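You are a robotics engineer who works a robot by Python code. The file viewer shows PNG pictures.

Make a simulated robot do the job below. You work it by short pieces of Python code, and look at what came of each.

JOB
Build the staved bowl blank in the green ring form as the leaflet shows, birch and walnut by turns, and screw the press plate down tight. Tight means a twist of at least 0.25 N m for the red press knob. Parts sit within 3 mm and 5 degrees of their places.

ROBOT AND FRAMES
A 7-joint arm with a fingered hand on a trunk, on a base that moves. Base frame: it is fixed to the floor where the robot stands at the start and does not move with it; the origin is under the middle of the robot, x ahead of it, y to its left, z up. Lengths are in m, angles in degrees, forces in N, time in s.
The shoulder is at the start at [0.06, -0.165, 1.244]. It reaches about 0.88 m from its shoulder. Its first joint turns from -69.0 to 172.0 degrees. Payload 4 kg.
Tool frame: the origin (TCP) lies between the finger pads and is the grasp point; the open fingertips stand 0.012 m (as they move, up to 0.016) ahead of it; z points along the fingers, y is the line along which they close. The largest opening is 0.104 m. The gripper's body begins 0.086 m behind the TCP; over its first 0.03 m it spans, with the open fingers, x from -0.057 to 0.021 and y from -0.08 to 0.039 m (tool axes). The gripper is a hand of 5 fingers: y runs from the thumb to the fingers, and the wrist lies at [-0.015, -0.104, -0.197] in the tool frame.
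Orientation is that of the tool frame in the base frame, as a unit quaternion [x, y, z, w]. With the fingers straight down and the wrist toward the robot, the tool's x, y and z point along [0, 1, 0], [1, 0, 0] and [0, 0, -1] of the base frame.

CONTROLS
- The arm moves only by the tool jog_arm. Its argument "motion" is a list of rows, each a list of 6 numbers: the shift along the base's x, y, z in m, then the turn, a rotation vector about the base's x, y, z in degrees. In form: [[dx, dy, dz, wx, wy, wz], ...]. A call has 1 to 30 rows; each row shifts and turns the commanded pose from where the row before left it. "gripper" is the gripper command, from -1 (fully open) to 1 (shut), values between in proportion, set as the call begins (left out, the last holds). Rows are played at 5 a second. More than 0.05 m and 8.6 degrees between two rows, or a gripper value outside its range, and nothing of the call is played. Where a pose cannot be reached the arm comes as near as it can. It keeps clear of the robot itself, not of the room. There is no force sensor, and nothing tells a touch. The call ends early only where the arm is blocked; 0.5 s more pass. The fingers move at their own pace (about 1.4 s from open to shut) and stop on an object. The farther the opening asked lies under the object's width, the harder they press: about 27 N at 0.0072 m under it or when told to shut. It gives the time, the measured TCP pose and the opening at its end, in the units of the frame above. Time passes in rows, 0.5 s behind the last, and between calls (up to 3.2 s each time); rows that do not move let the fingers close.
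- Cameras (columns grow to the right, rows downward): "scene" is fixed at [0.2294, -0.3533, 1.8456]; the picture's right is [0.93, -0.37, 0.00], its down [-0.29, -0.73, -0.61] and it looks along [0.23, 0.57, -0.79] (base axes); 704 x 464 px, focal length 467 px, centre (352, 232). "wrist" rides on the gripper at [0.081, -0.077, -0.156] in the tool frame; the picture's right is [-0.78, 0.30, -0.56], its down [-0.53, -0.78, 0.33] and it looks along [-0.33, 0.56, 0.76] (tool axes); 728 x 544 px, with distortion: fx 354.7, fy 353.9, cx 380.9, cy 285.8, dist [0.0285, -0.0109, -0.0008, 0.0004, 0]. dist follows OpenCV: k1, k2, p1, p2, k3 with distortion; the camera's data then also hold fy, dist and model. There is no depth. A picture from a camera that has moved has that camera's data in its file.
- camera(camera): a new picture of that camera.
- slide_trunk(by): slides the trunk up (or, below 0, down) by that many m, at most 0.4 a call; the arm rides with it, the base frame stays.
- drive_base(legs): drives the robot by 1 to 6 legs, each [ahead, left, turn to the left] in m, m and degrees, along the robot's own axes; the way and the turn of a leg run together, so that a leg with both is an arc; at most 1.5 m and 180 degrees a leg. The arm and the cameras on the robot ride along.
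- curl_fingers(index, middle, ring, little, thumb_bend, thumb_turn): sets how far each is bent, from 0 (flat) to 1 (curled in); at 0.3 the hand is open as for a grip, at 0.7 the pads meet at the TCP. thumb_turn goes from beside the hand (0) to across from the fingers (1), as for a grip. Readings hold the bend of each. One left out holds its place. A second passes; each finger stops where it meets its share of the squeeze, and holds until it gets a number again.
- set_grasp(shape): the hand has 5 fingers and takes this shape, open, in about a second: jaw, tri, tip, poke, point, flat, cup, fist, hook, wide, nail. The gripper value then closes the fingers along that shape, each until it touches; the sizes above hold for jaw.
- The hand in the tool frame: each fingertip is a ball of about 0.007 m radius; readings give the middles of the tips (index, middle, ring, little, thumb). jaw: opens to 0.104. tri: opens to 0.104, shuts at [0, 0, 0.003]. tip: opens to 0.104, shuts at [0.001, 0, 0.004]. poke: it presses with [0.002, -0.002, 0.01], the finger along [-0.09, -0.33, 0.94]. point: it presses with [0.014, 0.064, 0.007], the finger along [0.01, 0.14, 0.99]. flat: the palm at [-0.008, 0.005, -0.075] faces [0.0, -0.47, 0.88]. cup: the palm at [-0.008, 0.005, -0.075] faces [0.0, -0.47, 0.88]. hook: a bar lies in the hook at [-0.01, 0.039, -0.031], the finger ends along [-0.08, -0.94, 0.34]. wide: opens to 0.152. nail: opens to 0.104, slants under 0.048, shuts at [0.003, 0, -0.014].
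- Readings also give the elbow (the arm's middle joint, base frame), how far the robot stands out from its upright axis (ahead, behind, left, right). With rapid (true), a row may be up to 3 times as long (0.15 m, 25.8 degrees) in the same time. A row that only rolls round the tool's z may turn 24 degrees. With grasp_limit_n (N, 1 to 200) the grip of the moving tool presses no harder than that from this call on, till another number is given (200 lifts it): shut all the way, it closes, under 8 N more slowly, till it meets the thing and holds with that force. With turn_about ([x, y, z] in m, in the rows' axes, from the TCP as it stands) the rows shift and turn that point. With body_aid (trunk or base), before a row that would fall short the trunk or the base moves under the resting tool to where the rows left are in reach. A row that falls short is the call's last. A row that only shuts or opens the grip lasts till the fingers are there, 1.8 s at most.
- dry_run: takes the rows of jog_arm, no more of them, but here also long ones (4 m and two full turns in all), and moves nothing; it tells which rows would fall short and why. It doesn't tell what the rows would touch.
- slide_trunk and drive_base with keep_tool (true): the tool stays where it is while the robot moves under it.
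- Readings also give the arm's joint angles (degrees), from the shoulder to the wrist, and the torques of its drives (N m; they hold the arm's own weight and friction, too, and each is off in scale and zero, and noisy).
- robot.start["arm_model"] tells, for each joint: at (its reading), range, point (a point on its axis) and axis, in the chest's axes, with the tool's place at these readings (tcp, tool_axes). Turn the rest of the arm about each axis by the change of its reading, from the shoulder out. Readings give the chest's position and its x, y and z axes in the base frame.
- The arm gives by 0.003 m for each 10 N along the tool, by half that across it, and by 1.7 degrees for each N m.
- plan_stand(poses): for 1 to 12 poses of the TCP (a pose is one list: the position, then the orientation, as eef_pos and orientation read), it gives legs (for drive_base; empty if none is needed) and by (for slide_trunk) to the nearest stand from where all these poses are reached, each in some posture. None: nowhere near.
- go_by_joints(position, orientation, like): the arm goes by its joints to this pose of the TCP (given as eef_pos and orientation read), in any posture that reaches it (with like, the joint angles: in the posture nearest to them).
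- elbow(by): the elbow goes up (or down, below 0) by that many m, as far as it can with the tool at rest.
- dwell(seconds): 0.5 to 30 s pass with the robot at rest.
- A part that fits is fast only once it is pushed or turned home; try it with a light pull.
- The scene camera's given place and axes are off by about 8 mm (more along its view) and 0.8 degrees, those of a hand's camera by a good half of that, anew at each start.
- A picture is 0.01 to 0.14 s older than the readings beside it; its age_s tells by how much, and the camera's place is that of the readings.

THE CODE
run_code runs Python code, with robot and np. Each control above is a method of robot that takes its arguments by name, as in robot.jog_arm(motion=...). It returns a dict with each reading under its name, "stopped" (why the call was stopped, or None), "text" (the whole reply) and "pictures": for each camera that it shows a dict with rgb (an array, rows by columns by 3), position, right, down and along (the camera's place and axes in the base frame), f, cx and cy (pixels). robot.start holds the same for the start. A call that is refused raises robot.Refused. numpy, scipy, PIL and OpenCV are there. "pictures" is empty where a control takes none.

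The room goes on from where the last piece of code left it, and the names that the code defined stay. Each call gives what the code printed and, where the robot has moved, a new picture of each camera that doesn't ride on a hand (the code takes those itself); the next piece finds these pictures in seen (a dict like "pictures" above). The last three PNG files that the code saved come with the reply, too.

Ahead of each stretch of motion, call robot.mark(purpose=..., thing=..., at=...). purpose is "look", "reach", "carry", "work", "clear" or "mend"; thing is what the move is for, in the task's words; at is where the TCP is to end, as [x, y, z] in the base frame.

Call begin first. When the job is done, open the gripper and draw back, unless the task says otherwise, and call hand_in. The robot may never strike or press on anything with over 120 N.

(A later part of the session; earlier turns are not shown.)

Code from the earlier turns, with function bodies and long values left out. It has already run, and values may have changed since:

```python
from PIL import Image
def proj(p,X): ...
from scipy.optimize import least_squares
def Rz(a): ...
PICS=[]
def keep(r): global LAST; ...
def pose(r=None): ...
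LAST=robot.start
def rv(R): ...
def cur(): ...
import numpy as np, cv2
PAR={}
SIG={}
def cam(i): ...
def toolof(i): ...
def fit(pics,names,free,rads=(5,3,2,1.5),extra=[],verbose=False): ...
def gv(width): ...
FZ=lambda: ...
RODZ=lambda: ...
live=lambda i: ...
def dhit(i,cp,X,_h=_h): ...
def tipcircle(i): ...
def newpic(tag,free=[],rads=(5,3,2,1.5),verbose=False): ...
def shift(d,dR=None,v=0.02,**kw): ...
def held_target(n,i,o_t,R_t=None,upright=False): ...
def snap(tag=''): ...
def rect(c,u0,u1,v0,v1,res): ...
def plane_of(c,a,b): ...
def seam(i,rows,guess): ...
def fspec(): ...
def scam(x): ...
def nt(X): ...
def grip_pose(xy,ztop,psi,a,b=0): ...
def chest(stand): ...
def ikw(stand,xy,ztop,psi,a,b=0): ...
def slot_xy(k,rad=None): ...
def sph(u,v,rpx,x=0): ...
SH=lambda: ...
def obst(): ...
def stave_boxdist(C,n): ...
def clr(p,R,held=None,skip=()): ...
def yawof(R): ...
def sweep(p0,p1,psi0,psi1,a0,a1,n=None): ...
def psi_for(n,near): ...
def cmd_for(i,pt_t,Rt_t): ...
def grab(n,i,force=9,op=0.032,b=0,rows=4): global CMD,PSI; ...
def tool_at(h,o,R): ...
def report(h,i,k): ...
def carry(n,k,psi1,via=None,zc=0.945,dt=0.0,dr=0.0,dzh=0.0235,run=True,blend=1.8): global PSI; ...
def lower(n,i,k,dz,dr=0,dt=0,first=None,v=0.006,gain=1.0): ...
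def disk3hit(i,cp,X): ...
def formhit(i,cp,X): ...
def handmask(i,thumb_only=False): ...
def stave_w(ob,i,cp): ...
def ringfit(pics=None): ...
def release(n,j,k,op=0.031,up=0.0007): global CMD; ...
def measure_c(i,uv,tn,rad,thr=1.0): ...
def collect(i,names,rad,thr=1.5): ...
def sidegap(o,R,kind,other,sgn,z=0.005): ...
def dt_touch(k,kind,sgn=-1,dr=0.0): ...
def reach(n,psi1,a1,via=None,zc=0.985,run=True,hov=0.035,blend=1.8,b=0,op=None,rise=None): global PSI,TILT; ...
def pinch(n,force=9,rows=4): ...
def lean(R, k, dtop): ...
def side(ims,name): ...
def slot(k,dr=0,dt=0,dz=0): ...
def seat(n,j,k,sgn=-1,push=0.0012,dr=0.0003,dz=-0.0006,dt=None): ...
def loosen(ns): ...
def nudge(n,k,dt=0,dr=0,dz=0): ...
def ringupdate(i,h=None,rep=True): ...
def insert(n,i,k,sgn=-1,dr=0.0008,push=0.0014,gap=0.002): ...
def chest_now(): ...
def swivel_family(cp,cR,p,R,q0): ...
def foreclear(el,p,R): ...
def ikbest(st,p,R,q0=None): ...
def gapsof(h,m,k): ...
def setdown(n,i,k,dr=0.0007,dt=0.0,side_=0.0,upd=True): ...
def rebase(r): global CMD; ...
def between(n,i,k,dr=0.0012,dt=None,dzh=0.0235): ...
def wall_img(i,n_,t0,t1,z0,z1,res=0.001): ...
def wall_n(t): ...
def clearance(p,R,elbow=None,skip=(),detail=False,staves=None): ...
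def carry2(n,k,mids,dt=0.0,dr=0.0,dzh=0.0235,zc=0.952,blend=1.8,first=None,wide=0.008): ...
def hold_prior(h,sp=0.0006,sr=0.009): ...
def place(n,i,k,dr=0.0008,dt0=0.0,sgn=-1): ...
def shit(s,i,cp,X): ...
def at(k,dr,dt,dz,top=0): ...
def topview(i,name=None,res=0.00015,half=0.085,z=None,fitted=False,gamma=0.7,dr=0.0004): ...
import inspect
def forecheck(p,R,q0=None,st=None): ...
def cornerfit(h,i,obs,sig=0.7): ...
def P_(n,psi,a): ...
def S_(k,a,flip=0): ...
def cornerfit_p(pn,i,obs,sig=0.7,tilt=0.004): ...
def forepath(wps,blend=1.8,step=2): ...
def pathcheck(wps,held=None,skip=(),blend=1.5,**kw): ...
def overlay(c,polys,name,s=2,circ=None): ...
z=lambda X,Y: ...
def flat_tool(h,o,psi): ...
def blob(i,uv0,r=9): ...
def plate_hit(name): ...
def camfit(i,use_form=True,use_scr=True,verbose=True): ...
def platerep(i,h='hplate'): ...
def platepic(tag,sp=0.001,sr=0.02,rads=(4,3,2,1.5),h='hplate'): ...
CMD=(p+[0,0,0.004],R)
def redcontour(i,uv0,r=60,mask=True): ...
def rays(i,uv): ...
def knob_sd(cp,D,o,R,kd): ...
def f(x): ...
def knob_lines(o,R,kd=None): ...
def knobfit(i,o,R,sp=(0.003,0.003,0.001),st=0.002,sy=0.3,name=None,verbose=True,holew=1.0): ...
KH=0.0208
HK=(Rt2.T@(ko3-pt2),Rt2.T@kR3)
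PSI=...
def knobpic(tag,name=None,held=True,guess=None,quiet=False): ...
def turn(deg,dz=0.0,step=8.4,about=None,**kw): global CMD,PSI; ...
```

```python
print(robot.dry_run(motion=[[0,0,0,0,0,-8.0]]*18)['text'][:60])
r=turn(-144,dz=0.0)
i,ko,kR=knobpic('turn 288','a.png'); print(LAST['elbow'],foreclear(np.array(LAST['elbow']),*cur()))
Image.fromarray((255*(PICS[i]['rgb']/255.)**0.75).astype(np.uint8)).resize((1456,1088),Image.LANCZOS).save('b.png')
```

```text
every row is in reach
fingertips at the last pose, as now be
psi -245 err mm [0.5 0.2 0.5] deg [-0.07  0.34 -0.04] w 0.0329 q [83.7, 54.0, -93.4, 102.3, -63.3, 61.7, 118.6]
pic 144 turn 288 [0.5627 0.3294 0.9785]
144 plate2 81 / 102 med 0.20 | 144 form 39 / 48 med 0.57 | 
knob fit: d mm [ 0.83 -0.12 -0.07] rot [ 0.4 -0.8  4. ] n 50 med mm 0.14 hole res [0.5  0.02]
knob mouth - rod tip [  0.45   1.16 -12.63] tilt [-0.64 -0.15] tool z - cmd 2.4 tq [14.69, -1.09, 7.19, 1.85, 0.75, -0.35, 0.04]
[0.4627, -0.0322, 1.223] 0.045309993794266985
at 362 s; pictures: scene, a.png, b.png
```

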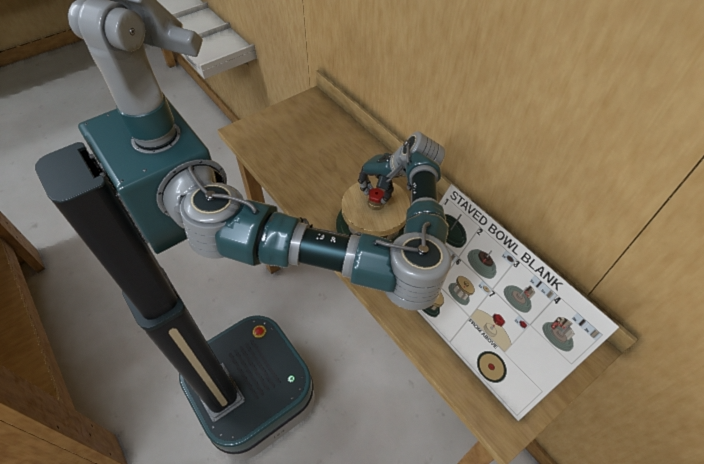

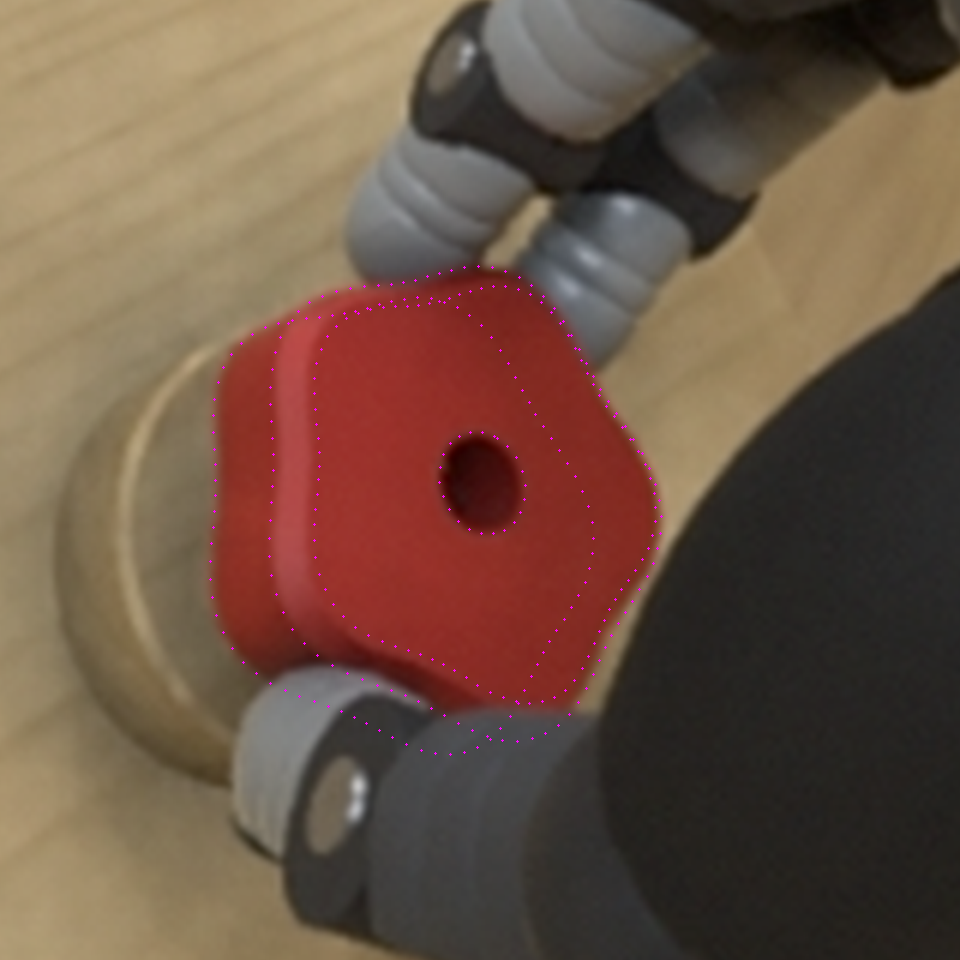

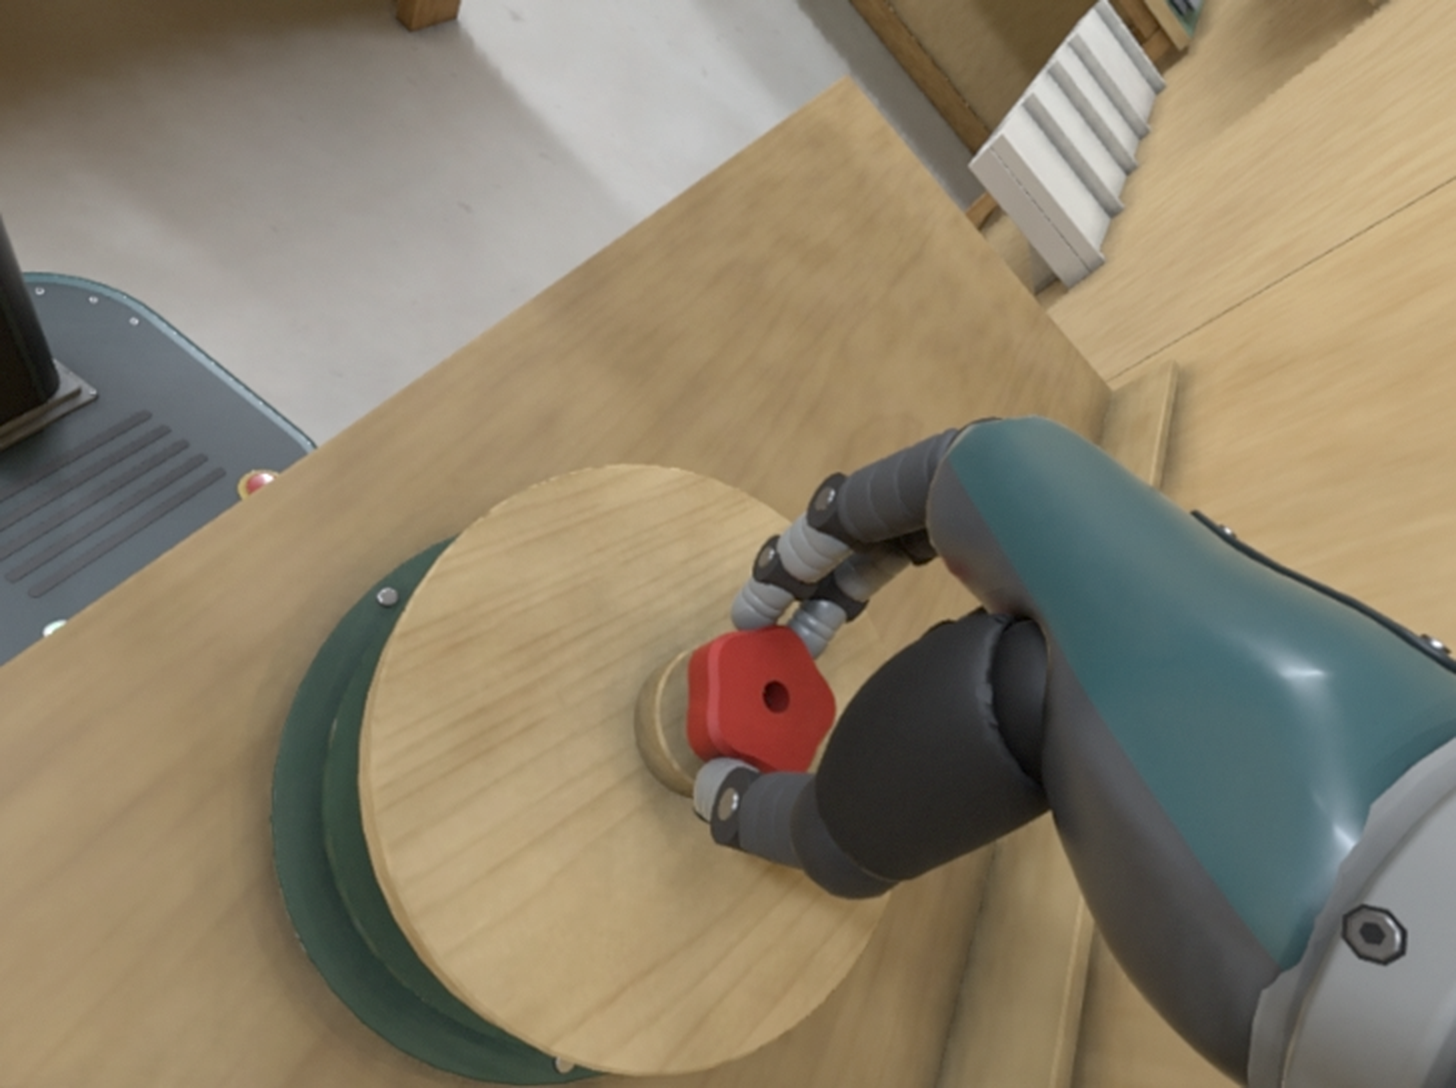

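```python
r=shift([0,0,0.004],v=0.002,blend=1.0)
i,ko,kR=knobpic('light pull')
```

```text
rows 3 at [0.5633 0.328  0.9818] err mm [ 1.1 -1.2 -0.2] deg [-0.07  0.34  0.18] w 0.0329 q [83.8, 54.3, -93.2, 102.5, -63.1, 61.9, 118.4]
pic 145 light pull [0.5633 0.328  0.9818]
145 plate2 81 / 102 med 0.22 | 145 form 42 / 49 med 0.55 | 
knob fit: d mm [ 0.42 -0.26 -0.05] rot [-0.3 -0.1 -3.8] n 58 med mm 0.56 hole res [0.19 0.05]
knob mouth - rod tip [ -0.19   0.05 -11.65] tilt [0.06 0.46] tool z - cmd -0.6 tq [17.14, -0.31, 9.71, 1.9, 1.27, -0.38, 0.04]
at 363 s; pictures: scene
```

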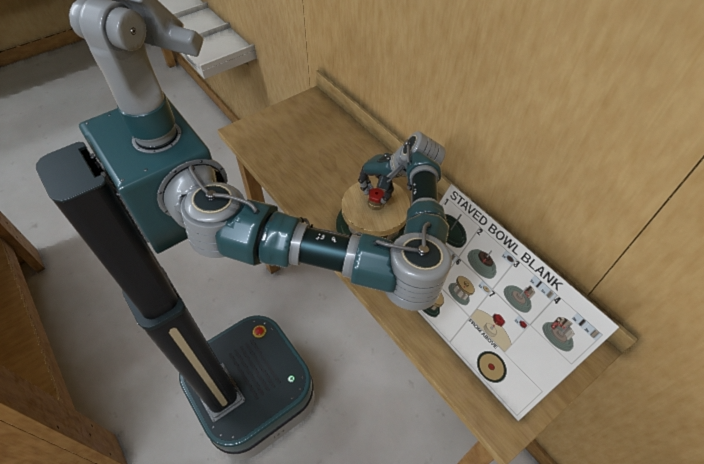

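```python
def knobz(i,verbose=True):
    pt,Rt=toolof(i); c_,hole=redcontour(i,proj(cam(i),np.r_[PAR['form'],RODZ()+0.007][None])[0],r=75)
    s=least_squares(lambda z:proj(cam(i),np.r_[PAR['form'],RODZ()+z][None])[0]-hole[:2],[0.008],x_scale=0.001)
    if verbose: print(i,PICS[i]['tag'],'knob mouth - tip %.2f'%((s.x[0]-KH)*1e3),'res',s.fun.round(2),'top in tool z %.2f'%((Rt.T@(np.r_[PAR['form'],RODZ()+s.x[0]]-pt))[2]*1e3),'hole px',hole.round(2))
    return s.x[0]+RODZ()
for j in range(139,146): knobz(j)
print(PAR['plate2'])
```

```text
139 knob on tip knob mouth - tip -2.29 res [0.03 0.09] top in tool z -3.86 hole px [386.74 346.71   7.3 ]
140 knob down knob mouth - tip -5.10 res [0.39 1.15] top in tool z -3.98 hole px [386.69 346.7    7.29]
141 knob down 2 knob mouth - tip -9.80 res [0.09 0.25] top in tool z -3.26 hole px [386.7  346.72   7.26]
142 knob down 3 knob mouth - tip -11.52 res [0.28 0.82] top in tool z -3.94 hole px [386.84 346.6    7.26]
143 turn 144 knob mouth - tip -12.12 res [-0.38 -1.07] top in tool z -3.72 hole px [386.76 347.93   7.  ]
144 turn 288 knob mouth - tip -11.54 res [0.18 0.52] top in tool z -4.80 hole px [387.49 347.78   7.16]
145 light pull knob mouth - tip -11.60 res [0.19 0.53] top in tool z -3.79 hole px [387.23 347.29   7.07]
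[-0.0002253  -0.00022506  0.08144263 -0.00299492  0.00429457]
at 363 s; pictures: none, as the robot has not moved
```

```python
r=shift([0,0,0.003],v=0.0018,blend=1.0)
i,ko,kR=knobpic('light pull 2'); knobz(i)
```

```text
rows 3 at [0.5638 0.327  0.9824] err mm [ 1.6 -2.2 -2.6] deg [-0.1   0.45 -0.04] w 0.0315 q [83.9, 54.3, -93.2, 102.7, -63.2, 62.0, 118.7]
pic 146 light pull 2 [0.5638 0.327  0.9824]
146 plate2 83 / 102 med 0.23 | 146 form 42 / 49 med 0.47 | 
knob fit: d mm [ 0.18 -0.63 -0.05] rot [-0.5 -0.1 -4.9] n 66 med mm 0.64 hole res [0.16 0.05]
knob mouth - rod tip [ -0.41  -0.5  -10.93] tilt [0.24 0.67] tool z - cmd -2.9 tq [20.46, -1.32, 11.91, 1.89, 1.8, -0.76, 0.17]
146 light pull 2 knob mouth - tip -11.52 res [0.17 0.48] top in tool z -3.14 hole px [386.57 347.33   7.07]
at 363 s; pictures: scene
```

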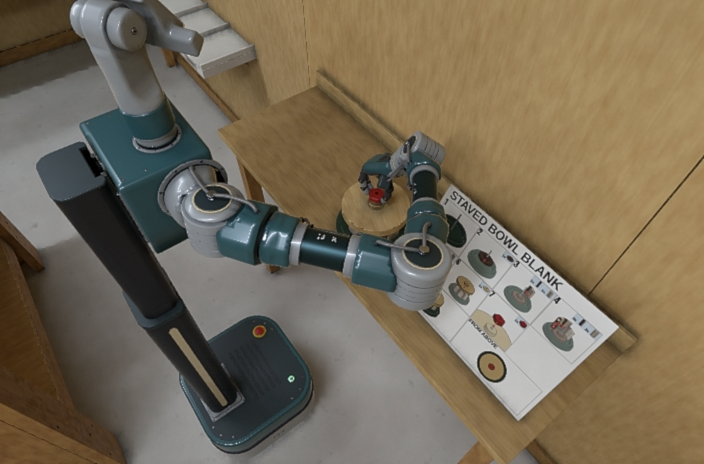

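```python
E=[]
for j in (90,96,102,108,114,120,121,124,128,129,134,138,139):
    pt,Rt=toolof(j); pc,Rc=PICS[j]['cmd']; E.append(np.r_[yawof(Rc),(pt-pc)*1e3]); print(j,E[-1].round(1),rv(Rt@Rc.T).round(2))
print(cur()[0][:2]-PAR['form'])
tq=lambda j:PICS[j]['rd']['joint torques']
for j in range(138,147): print(j,tq(j),PICS[j]['rd']['joint angles'])
```

```text
90 [-55.3   1.1  -0.6   0.9] [0.11 0.14 0.13]
96 [-79.8  -0.1  -2.2  -0.2] [-0.12  0.    0.23]
102 [-100.4    0.7   -0.9    0.2] [ 0.06  0.07 -0.01]
108 [-122.3    0.6   -0.8   -0.1] [ 0.15 -0.19 -0.16]
114 [-144.9   -1.2   -1.3    1.3] [ 0.05  0.02 -0.28]
120 [-170.     0.4   -0.2    1.5] [ 0.12  0.11 -0.16]
121 [-163.8    0.7   -0.4   -0.1] [ 0.04 -0.29 -0.24]
124 [-135.    -0.5   -0.7   -0.4] [-0.15  0.07 -0.06]
128 [ 0.   2.  -1.   0.5] [0.13 0.16 0.2 ]
129 [ 0.   1.5 -0.9  0.4] [0.04 0.2  0.35]
134 [-0.   2.1 -1.2  0.5] [-0.    0.31  0.25]
138 [43.   1.9  0.1 -0.8] [-0.1   0.42 -0.2 ]
139 [43.   2.1 -0.1 -0.2] [-0.11  0.47 -0.29]
[-0.00272993  0.00083888]
138 [13.37, -0.57, 7.67, 1.15, -0.57, -0.27, -0.04] [80.8, 60.9, -89.0, 127.8, -124.0, 60.0, -132.9]
139 [12.33, 0.62, 7.61, 1.6, -0.66, -0.32, -0.04] [79.8, 60.8, -89.4, 127.9, -125.4, 59.4, -132.4]
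140 [12.35, -0.1, 7.21, 1.32, -0.63, -0.44, 0.01] [79.5, 60.7, -89.5, 127.7, -125.9, 59.2, -132.2]
141 [12.76, 0.26, 7.4, 1.82, -0.59, -0.37, -0.02] [78.9, 60.7, -89.7, 127.7, -126.6, 58.9, -132.1]
142 [10.41, 0.27, 5.61, 0.4, -0.46, 0.12, -0.16] [78.5, 60.7, -89.8, 127.4, -127.2, 58.4, -132.0]
143 [16.26, -1.66, 5.62, 1.77, 1.17, 1.22, -0.26] [88.9, 26.2, -99.9, 96.6, -88.2, 116.4, 7.3]
144 [14.69, -1.09, 7.19, 1.85, 0.75, -0.35, 0.04] [83.7, 54.0, -93.4, 102.3, -63.3, 61.7, 118.6]
145 [17.14, -0.31, 9.71, 1.9, 1.27, -0.38, 0.04] [83.8, 54.3, -93.2, 102.5, -63.1, 61.9, 118.4]
146 [20.46, -1.32, 11.91, 1.89, 1.8, -0.76, 0.17] [83.9, 54.3, -93.2, 102.7, -63.2, 62.0, 118.7]
at 363 s; pictures: none, as the robot has not moved
```

```python
TC=PAR['form']+[-0.0012,0.0006]
def rolls(deg,vmax,ramp):
    s=np.sign(deg); a=abs(deg); r_=[x for x in ramp]; rest=a-2*sum(r_); n=int(np.ceil(rest/vmax-1e-9))
    return [[0,0,0,0,0,float(s*x)] for x in r_+[rest/n]*n+r_[::-1]]
def windback(deg,z,op=0.060):
    global CMD,PSI
    p,R=cur(); q=np.r_[TC,z]; rows=[[*map(float,q-p),0,0,0],[0]*6]+rolls(deg,23.5,[8,16])
    robot.mark(purpose='reach',thing='red press knob',at=q.tolist())
    r=keep(robot.jog_arm(motion=rows,gripper=gv(op),grasp_limit_n=200))
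    if r.get('stopped'): CMD=None; print(r['text']); return r
    CMD=(q,Rz(deg)@R); PSI+=deg; pm,Rm=pose(); print('psi',PSI,'err mm',((pm-q)*1e3).round(1),'deg',rv(Rm@CMD[1].T).round(2),'w',r['gripper_width'],'q',r['joint angles']); return r
def knoblook(tag,name=None,yaw0=None):
    w=snap(tag); i=len(PICS)-1; cam(i); SIG['c%d'%i][:3]=0.0015
    fit([i],['plate2','form'],['c%d'%i],rads=(5,3,2,1.5)); pt,Rt=toolof(i); z=knobz(i)
    ko,kR=knobfit(i,np.r_[PAR['form'],z],Rz(PSI if yaw0 is None else yaw0),sp=(0.0008,0.0008,0.0003),st=0.004,sy=0.5,name=name,verbose=False)
    y=np.degrees(np.arctan2(kR[1,0],kR[0,0])); print('  lobe yaw %.1f, ahead of hand %.1f; tool-axis mm'%(y%72,(y-yawof(Rt)+36)%72-36),((pt[:2]-PAR['form'])*1e3).round(1),'z-cmd %.1f'%((pt[2]-cur()[0][2])*1e3),'yaw lag %.2f'%rv(pose()[1]@cur()[1].T)[2],'tq',LAST['joint torques'],'tips x',[f[0] for f in np.array(LAST['fingertips'])[[0,1,4]].tolist()])
    return i,z,y
print(robot.dry_run(motion=rolls(288,23.5,[8,16]))['text'][:40])
zk=RODZ()-0.0118+KH
r=windback(288,zk-0.0045)
i,zk,y=knoblook('back 1','a.png')
```

```text
every row is in reach
fingertips at the 
psi 43 err mm [1.6 0.7 1.8] deg [0.15 0.06 0.23] w 0.0617 q [107.2, 56.3, -123.4, 127.5, -127.9, 45.1, -119.7]
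pic 147 back 1 [0.5653 0.3297 0.9822]
147 back 1 knob mouth - tip -12.58 res [0.33 0.95] top in tool z -1.82 hole px [383.59 345.25   7.18]
  lobe yaw 45.8, ahead of hand 2.6; tool-axis mm [0.8 0.5] z-cmd 1.9 yaw lag 0.23 tq [12.73, -2.82, 7.17, 0.55, -0.52, -0.21, -0.03] tips x [0.0092, -0.0094, 0.0002]
at 367 s; pictures: scene, a.png
```

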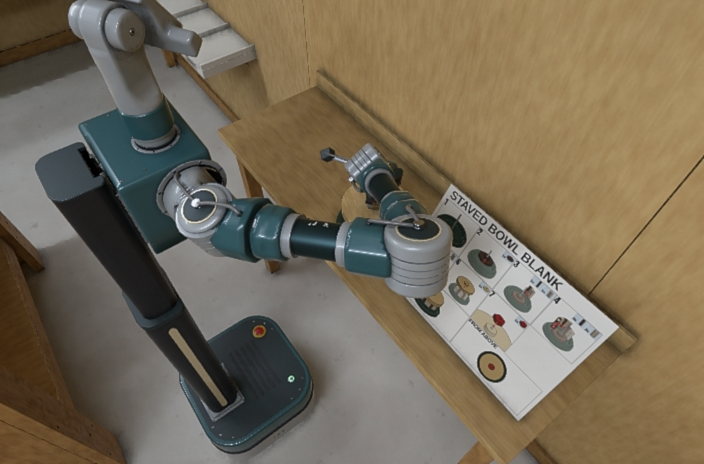

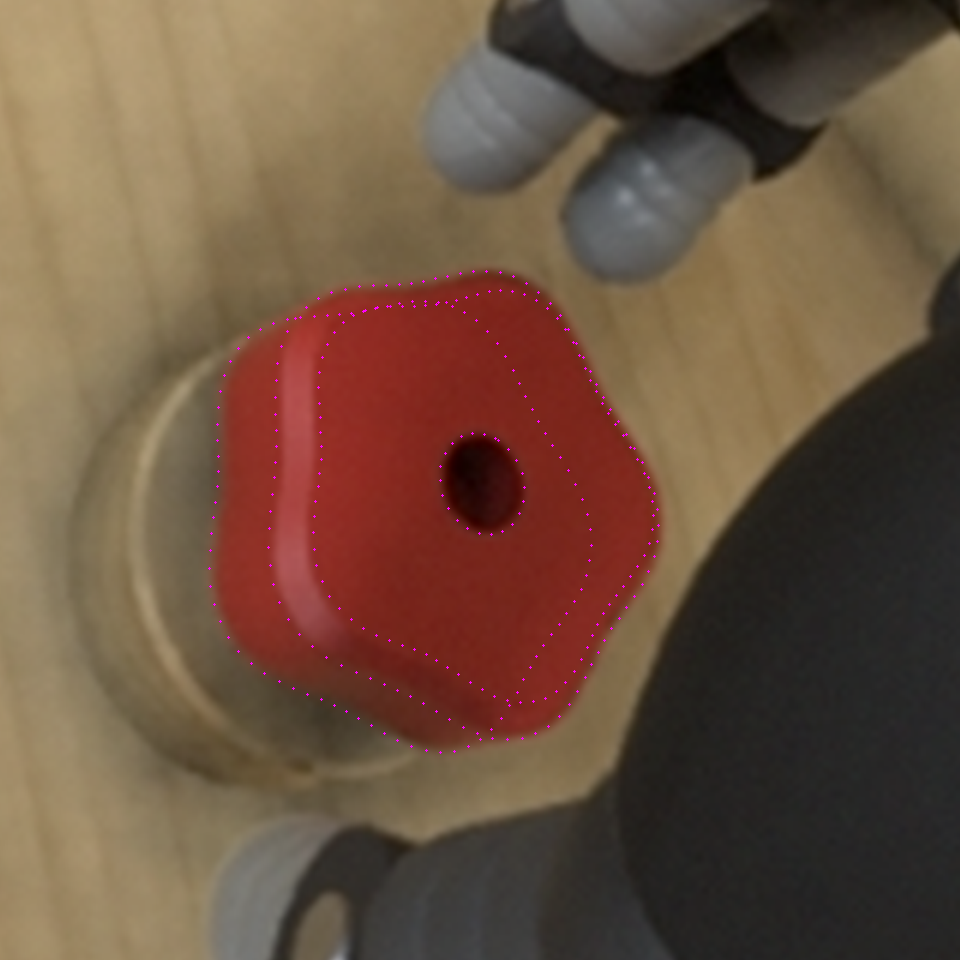

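```python
def stroke(deg,z,force=15,vmax=14.4,wait=6):
    global CMD,PSI
    p,R=cur(); q=np.r_[TC,z]; rows=[[*map(float,q-p),0,0,0]]+[[0]*6]*wait+rolls(deg,vmax,[5,10]); assert len(rows)<=30,len(rows)
    robot.mark(purpose='work',thing='red press knob',at=q.tolist())
    r=keep(robot.jog_arm(motion=rows,gripper=1.0,grasp_limit_n=force))
    if r.get('stopped'): CMD=None; print(r['text']); return r
    CMD=(q,Rz(deg)@R); PSI+=deg; pm,Rm=pose(); print('psi',PSI,'err mm',((pm-q)*1e3).round(1),'deg',rv(Rm@CMD[1].T).round(2),'w',r['gripper_width'],'q',r['joint angles']); return r
print(robot.dry_run(motion=rolls(-288,14.4,[5,10]))['text'][:40])
r=stroke(-288,zk-0.0052)
i,z_,y=knoblook('stroke 2','a.png')
```

```text
every row is in reach
fingertips at the 
psi -245 err mm [ 1.1 -0.9  1. ] deg [0.06 0.25 0.29] w 0.035 q [102.0, 50.7, -118.7, 101.7, -48.8, 51.3, 109.0]
pic 148 stroke 2 [0.5648 0.3281 0.98  ]
148 stroke 2 knob mouth - tip -12.64 res [0.15 0.43] top in tool z -4.04 hole px [386.12 346.29   7.11]
  lobe yaw 43.0, ahead of hand -0.4; tool-axis mm [-0.8  1.5] z-cmd 1.1 yaw lag 0.29 tq [15.24, -1.39, 7.46, -1.78, -0.02, -0.23, -0.19] tips x [0.0085, -0.0082, 0.0001]
at 374 s; pictures: scene, a.png
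```

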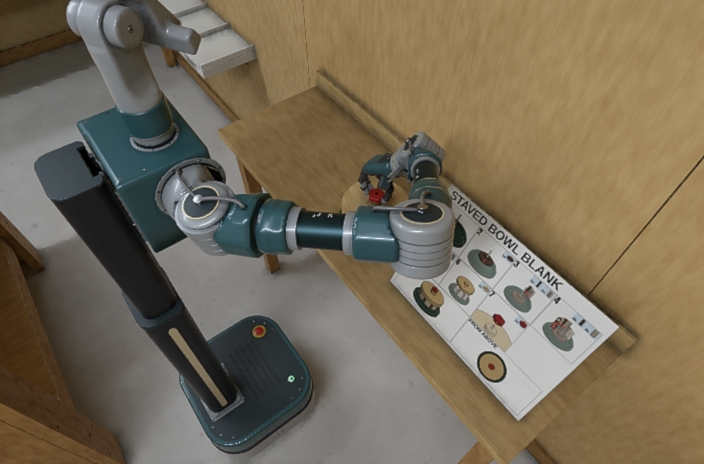

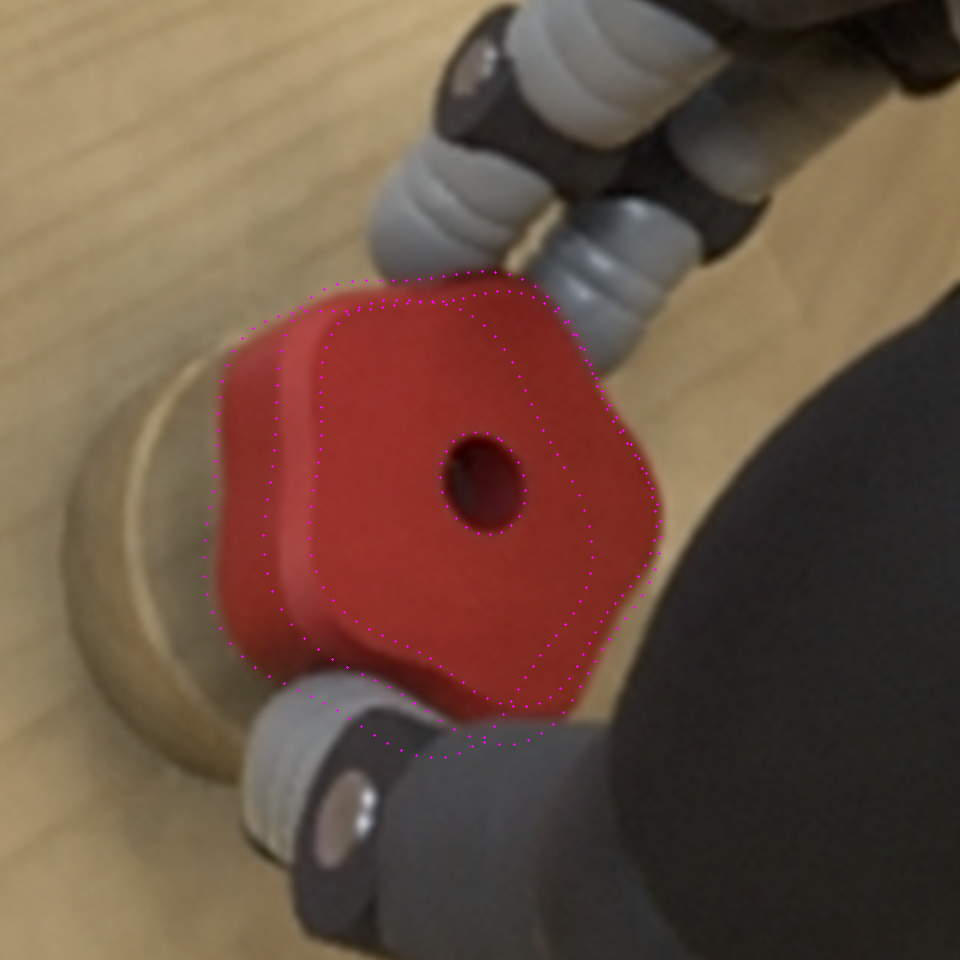

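```python
for s_ in (3,4):
    zt_=cur()[0][2]
    r=windback(288,zt_-0.0010,op=0.059)
    if r.get('stopped'): break
    i,zk,y=knoblook('back %d'%(s_-1))
    r=stroke(-288,zk-0.0052)
    if r.get('stopped'): break
    i,z_,y2=knoblook('stroke %d'%s_,'a.png')
    if abs((y2-y+36)%72-36)>8: print('slip?'); break
```

```text
psi 43 err mm [ 0.6 -1.5 -0.2] deg [0.15 0.06 0.12] w 0.0593 q [106.4, 56.5, -123.6, 127.3, -128.9, 44.5, -119.7]
pic 149 back 2 [0.5643 0.3275 0.9778]
149 back 2 knob mouth - tip -13.58 res [0.36 0.99] top in tool z -4.08 hole px [385.85 343.15   7.26]
  lobe yaw 49.1, ahead of hand 5.9; tool-axis mm [ 0.6 -0.1] z-cmd 1.1 yaw lag 0.12 tq [13.42, -2.58, 6.8, 0.08, -0.44, -0.29, -0.08] tips x [0.009, -0.0084, 0.0003]
psi -245 err mm [ 2.7 -0.8 -0.2] deg [ 0.1   0.61 -0.4 ] w 0.0342 q [103.3, 50.6, -119.8, 101.9, -47.7, 50.9, 109.2]
pic 150 stroke 3 [0.5664 0.3282 0.9778]
150 stroke 3 knob mouth - tip -13.78 res [0.16 0.43] top in tool z -4.48 hole px [384.99 344.67   7.19]
  lobe yaw 52.4, ahead of hand 9.8; tool-axis mm [0.4 1.8] z-cmd 0.5 yaw lag -0.40 tq [15.72, -1.77, 7.68, -0.35, 0.58, 0.46, 0.04] tips x [0.0093, -0.0084, 0.0014]
psi 43 err mm [ 2.1 -0.9 -1.4] deg [ 0.11 -0.05  0.08] w 0.0588 q [105.5, 56.4, -123.3, 127.2, -130.1, 44.8, -119.1]
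pic 151 back 3 [0.5658 0.3281 0.9756]
151 back 3 knob mouth - tip -14.66 res [0.32 0.88] top in tool z -4.61 hole px [385.64 343.59   7.36]
  lobe yaw 50.1, ahead of hand 7.0; tool-axis mm [1.3 0. ] z-cmd 0.5 yaw lag 0.08 tq [13.6, -2.32, 6.71, 0.11, -0.5, -0.25, -0.05] tips x [0.0079, -0.0083, -0.0008]
psi -245 err mm [ 2.2 -0.6 -1.3] deg [ 0.01  0.47 -0.04] w 0.0332 q [101.4, 50.9, -117.9, 101.6, -49.2, 51.6, 109.5]
pic 152 stroke 4 [0.5659 0.3284 0.9756]
152 stroke 4 knob mouth - tip -14.71 res [0.16 0.43] top in tool z -4.21 hole px [384.82 343.94   7.13]
  lobe yaw 54.2, ahead of hand 11.2; tool-axis mm [0.6 1.4] z-cmd 0.9 yaw lag -0.04 tq [16.42, -0.8, 7.34, -0.18, 0.41, 0.42, -0.03] tips x [0.0091, -0.0089, -0.0008]
at 397 s; pictures: scene, a.png
```

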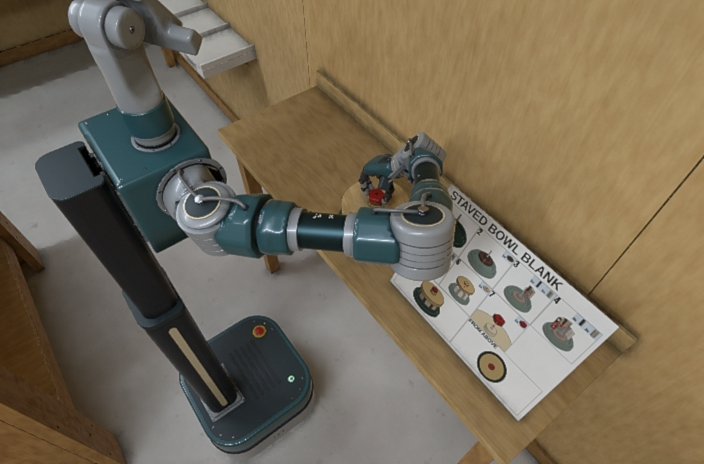

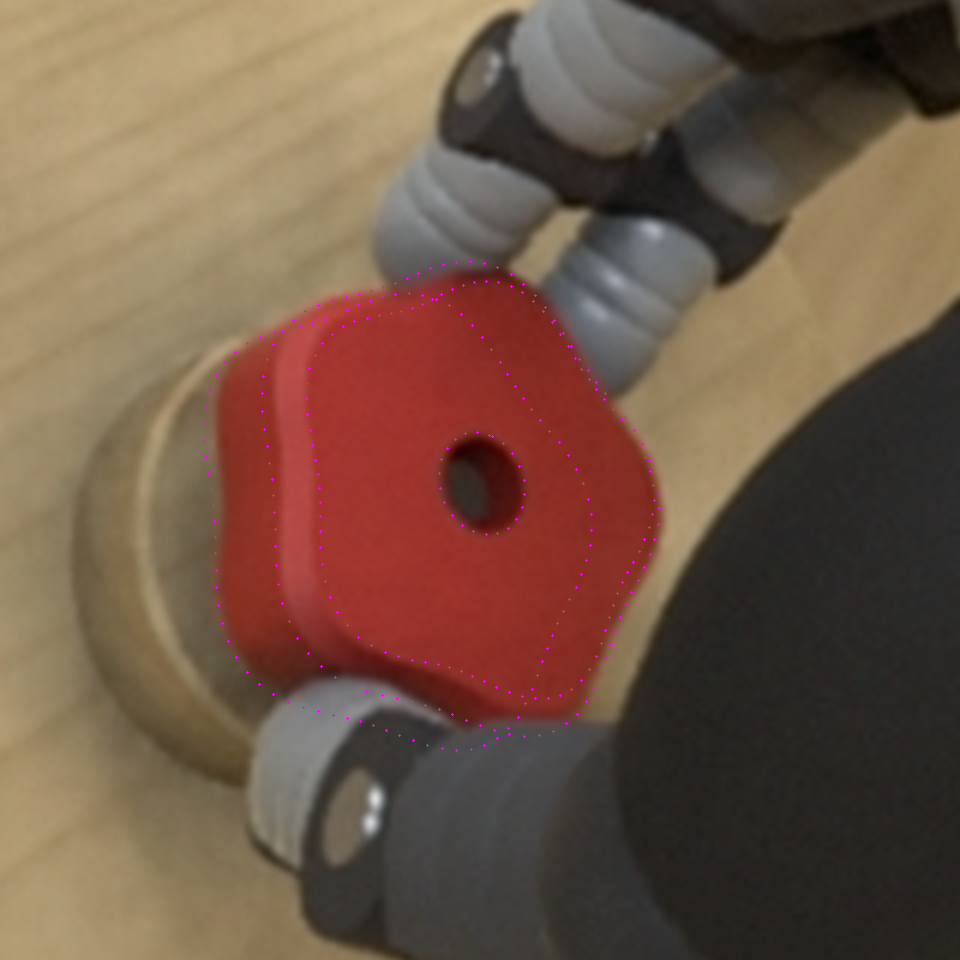

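```python
src=inspect.getsource(redcontour).replace("D=(lum<lo+0.5*(top-lo))&inner","D=((lum<lo+0.6*(top-lo))|(red<0.6*np.median(red[inner])))&inner"); exec(src)
for j in (147,148,149,150,151,152): knobz(j)
r=windback(296,cur()[0][2]-0.0010,op=0.059)
i,zk,y=knoblook('back 4','b.png')
r=stroke(-288,zk-0.0052)
i,z_,y2=knoblook('stroke 5','a.png')
```

```text
147 back 1 knob mouth - tip -12.54 res [0.3  0.86] top in tool z -1.85 hole px [383.66 345.32   7.62]
148 stroke 2 knob mouth - tip -12.57 res [0.12 0.33] top in tool z -4.11 hole px [386.23 346.35   7.5 ]
149 back 2 knob mouth - tip -13.55 res [0.32 0.88] top in tool z -4.11 hole px [385.92 343.24   7.72]
150 stroke 3 knob mouth - tip -13.74 res [0.13 0.34] top in tool z -4.51 hole px [385.06 344.74   7.56]
151 back 3 knob mouth - tip -14.61 res [0.29 0.82] top in tool z -4.66 hole px [385.71 343.63   7.8 ]
152 stroke 4 knob mouth - tip -14.66 res [0.13 0.36] top in tool z -4.26 hole px [384.91 343.99   7.52]
psi 51 err mm [ 0.9 -1.7 -0.5] deg [0.   0.   0.46] w 0.0595 q [106.2, 57.5, -123.8, 125.3, -123.0, 39.0, -133.0]
pic 153 back 4 [0.5646 0.3273 0.9754]
153 back 4 knob mouth - tip -15.20 res [0.23 0.65] top in tool z -4.85 hole px [386.77 343.42   7.91]
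  lobe yaw 49.8, ahead of hand -1.8; tool-axis mm [0.7 0.1] z-cmd 0.8 yaw lag 0.46 tq [13.34, -2.7, 7.09, 0.56, -0.34, -0.42, -0.11] tips x [0.0082, -0.008, 0.0007]
psi -237 err mm [ 2.5  1.1 -0.9] deg [ 0.04  0.25 -0.12] w 0.0333 q [98.3, 49.6, -113.3, 98.7, -49.2, 58.5, 103.4]
pic 154 stroke 5 [0.5662 0.3301 0.9754]
154 stroke 5 knob mouth - tip -15.48 res [0.06 0.17] top in tool z -4.65 hole px [384.38 343.06   7.6 ]
  lobe yaw 48.4, ahead of hand -2.7; tool-axis mm [1.2 1.8] z-cmd 0.3 yaw lag -0.12 tq [16.77, -1.6, 7.42, 0.12, 0.64, 0.37, 0.06] tips x [0.0083, -0.0092, -0.0001]
at 408 s; pictures: scene, b.png, a.png
```

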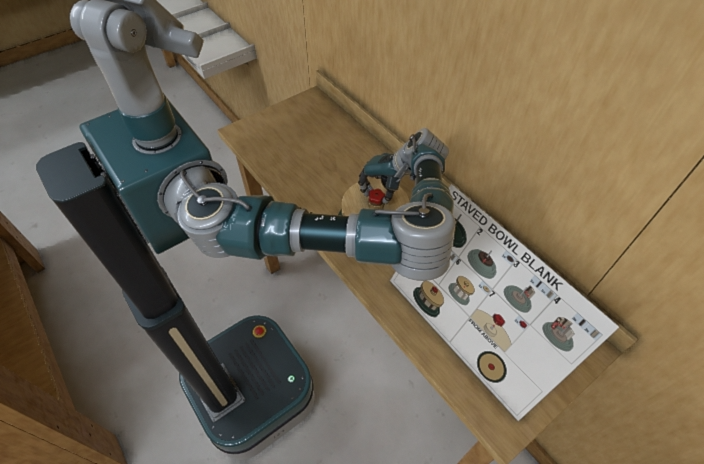

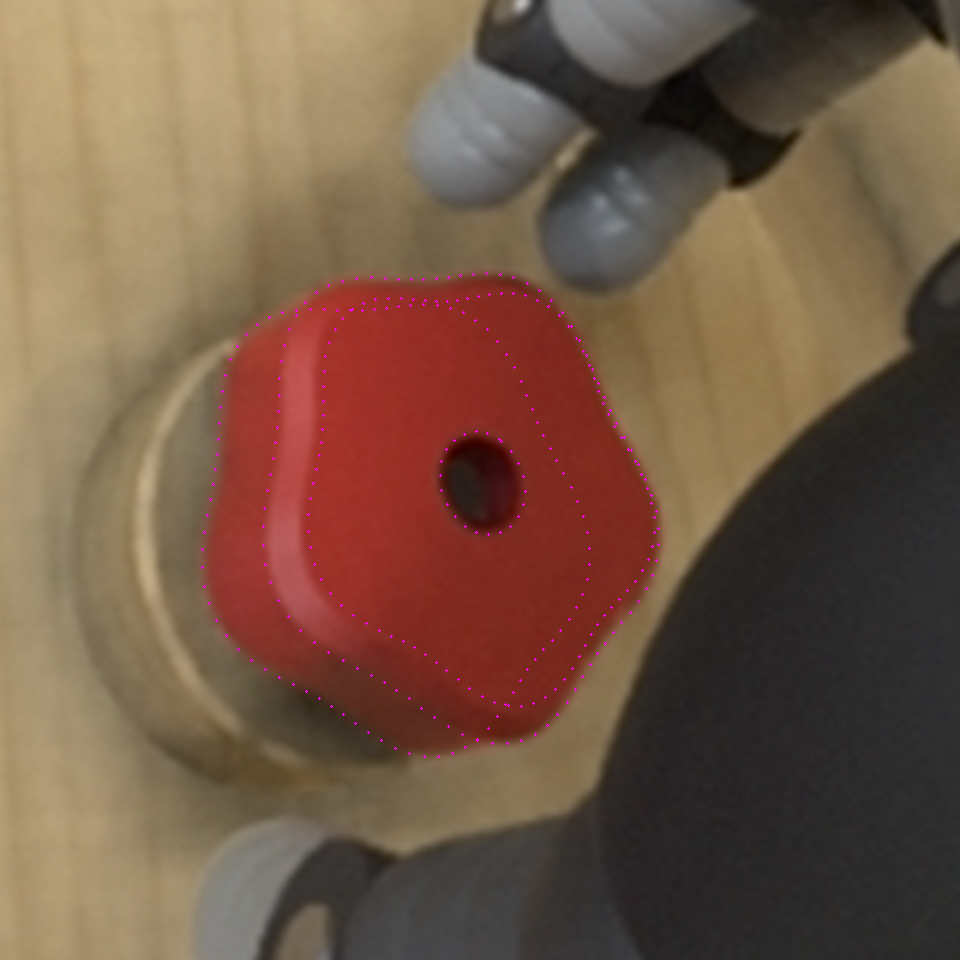

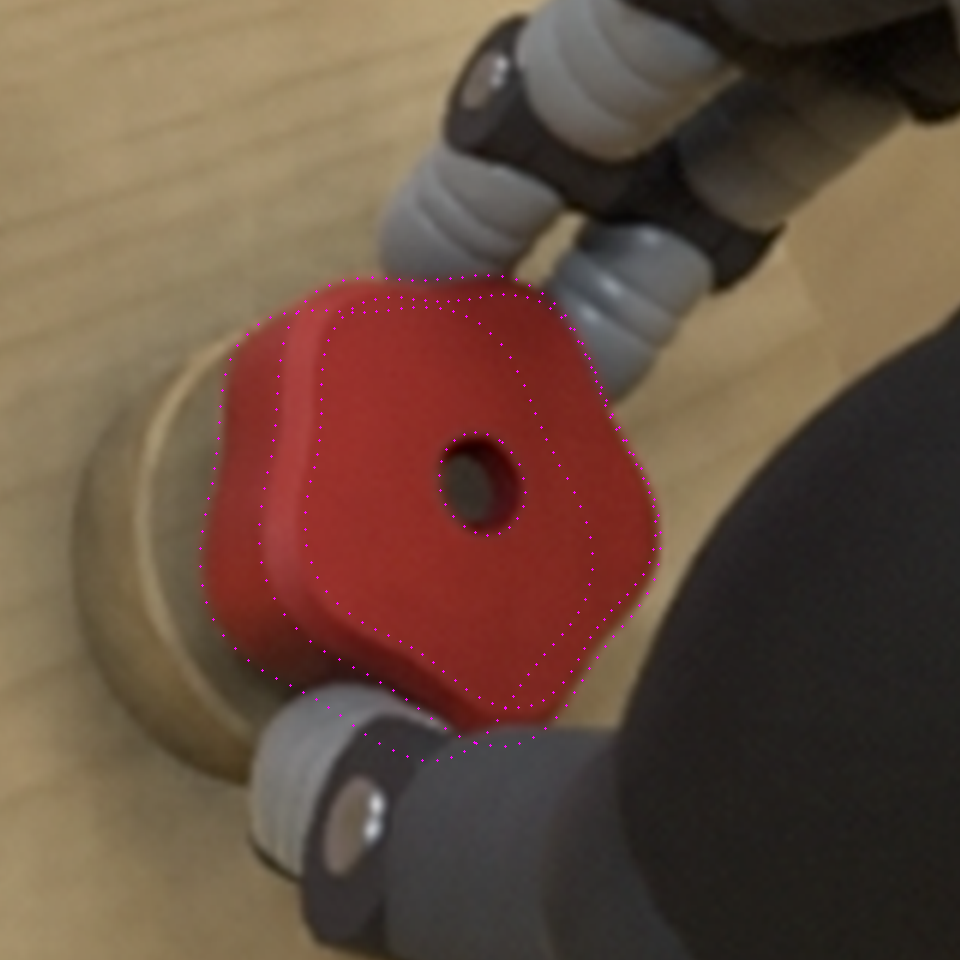

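```python
def more(deg,vmax=12,ramp=[4,8],**kw):
    global CMD,PSI
    p,R=cur(); r=keep(robot.jog_arm(motion=rolls(deg,vmax,ramp),**kw))
    if r.get('stopped'): CMD=None; print(r['text']); return r
    CMD=(p,Rz(deg)@R); PSI+=deg; pm,Rm=pose(); print('psi',PSI,'err mm',((pm-p)*1e3).round(1),'deg',rv(Rm@CMD[1].T).round(2),'w',r['gripper_width'],'q',r['joint angles']); return r
r=windback(288,cur()[0][2]-0.0006,op=0.059)
i,zk,y=knoblook('back 5','b.png')
r=stroke(-144,zk-0.0048,vmax=12)
i,z_,y2=knoblook('stroke 6a','a.png')
```

```text
psi 51 err mm [ 0.6 -1.2 -0.3] deg [0.15 0.07 0.21] w 0.0598 q [106.2, 57.5, -123.9, 125.3, -123.0, 39.0, -132.6]
pic 155 back 5 [0.5643 0.3278 0.9754]
155 back 5 knob mouth - tip -16.10 res [0.23 0.65] top in tool z -3.59 hole px [386.61 344.06   7.84]
  lobe yaw 48.4, ahead of hand -3.0; tool-axis mm [-0.   0.3] z-cmd 1.3 yaw lag 0.21 tq [13.39, -2.71, 6.97, 0.32, -0.45, -0.37, -0.07] tips x [0.0094, -0.0086, 0.0003]
psi -93 err mm [-1.  -2.8  0.1] deg [-0.45  0.24  1.51] w 0.0309 q [101.2, 22.1, -117.3, 99.4, -82.8, 103.3, -0.2]
pic 156 stroke 6a [0.5627 0.3262 0.9759]
156 stroke 6a knob mouth - tip -17.11 res [-0.04 -0.12] top in tool z -2.75 hole px [379.59 346.04   7.5 ]
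  lobe yaw 60.4, ahead of hand 7.9; tool-axis mm [-3.3 -2.6] z-cmd 1.1 yaw lag 1.51 tq [19.35, -1.05, 7.13, -3.44, -1.19, 0.3, 0.77] tips x [0.0091, -0.0089, -0.0083]
at 419 s; pictures: scene, b.png, a.png
```

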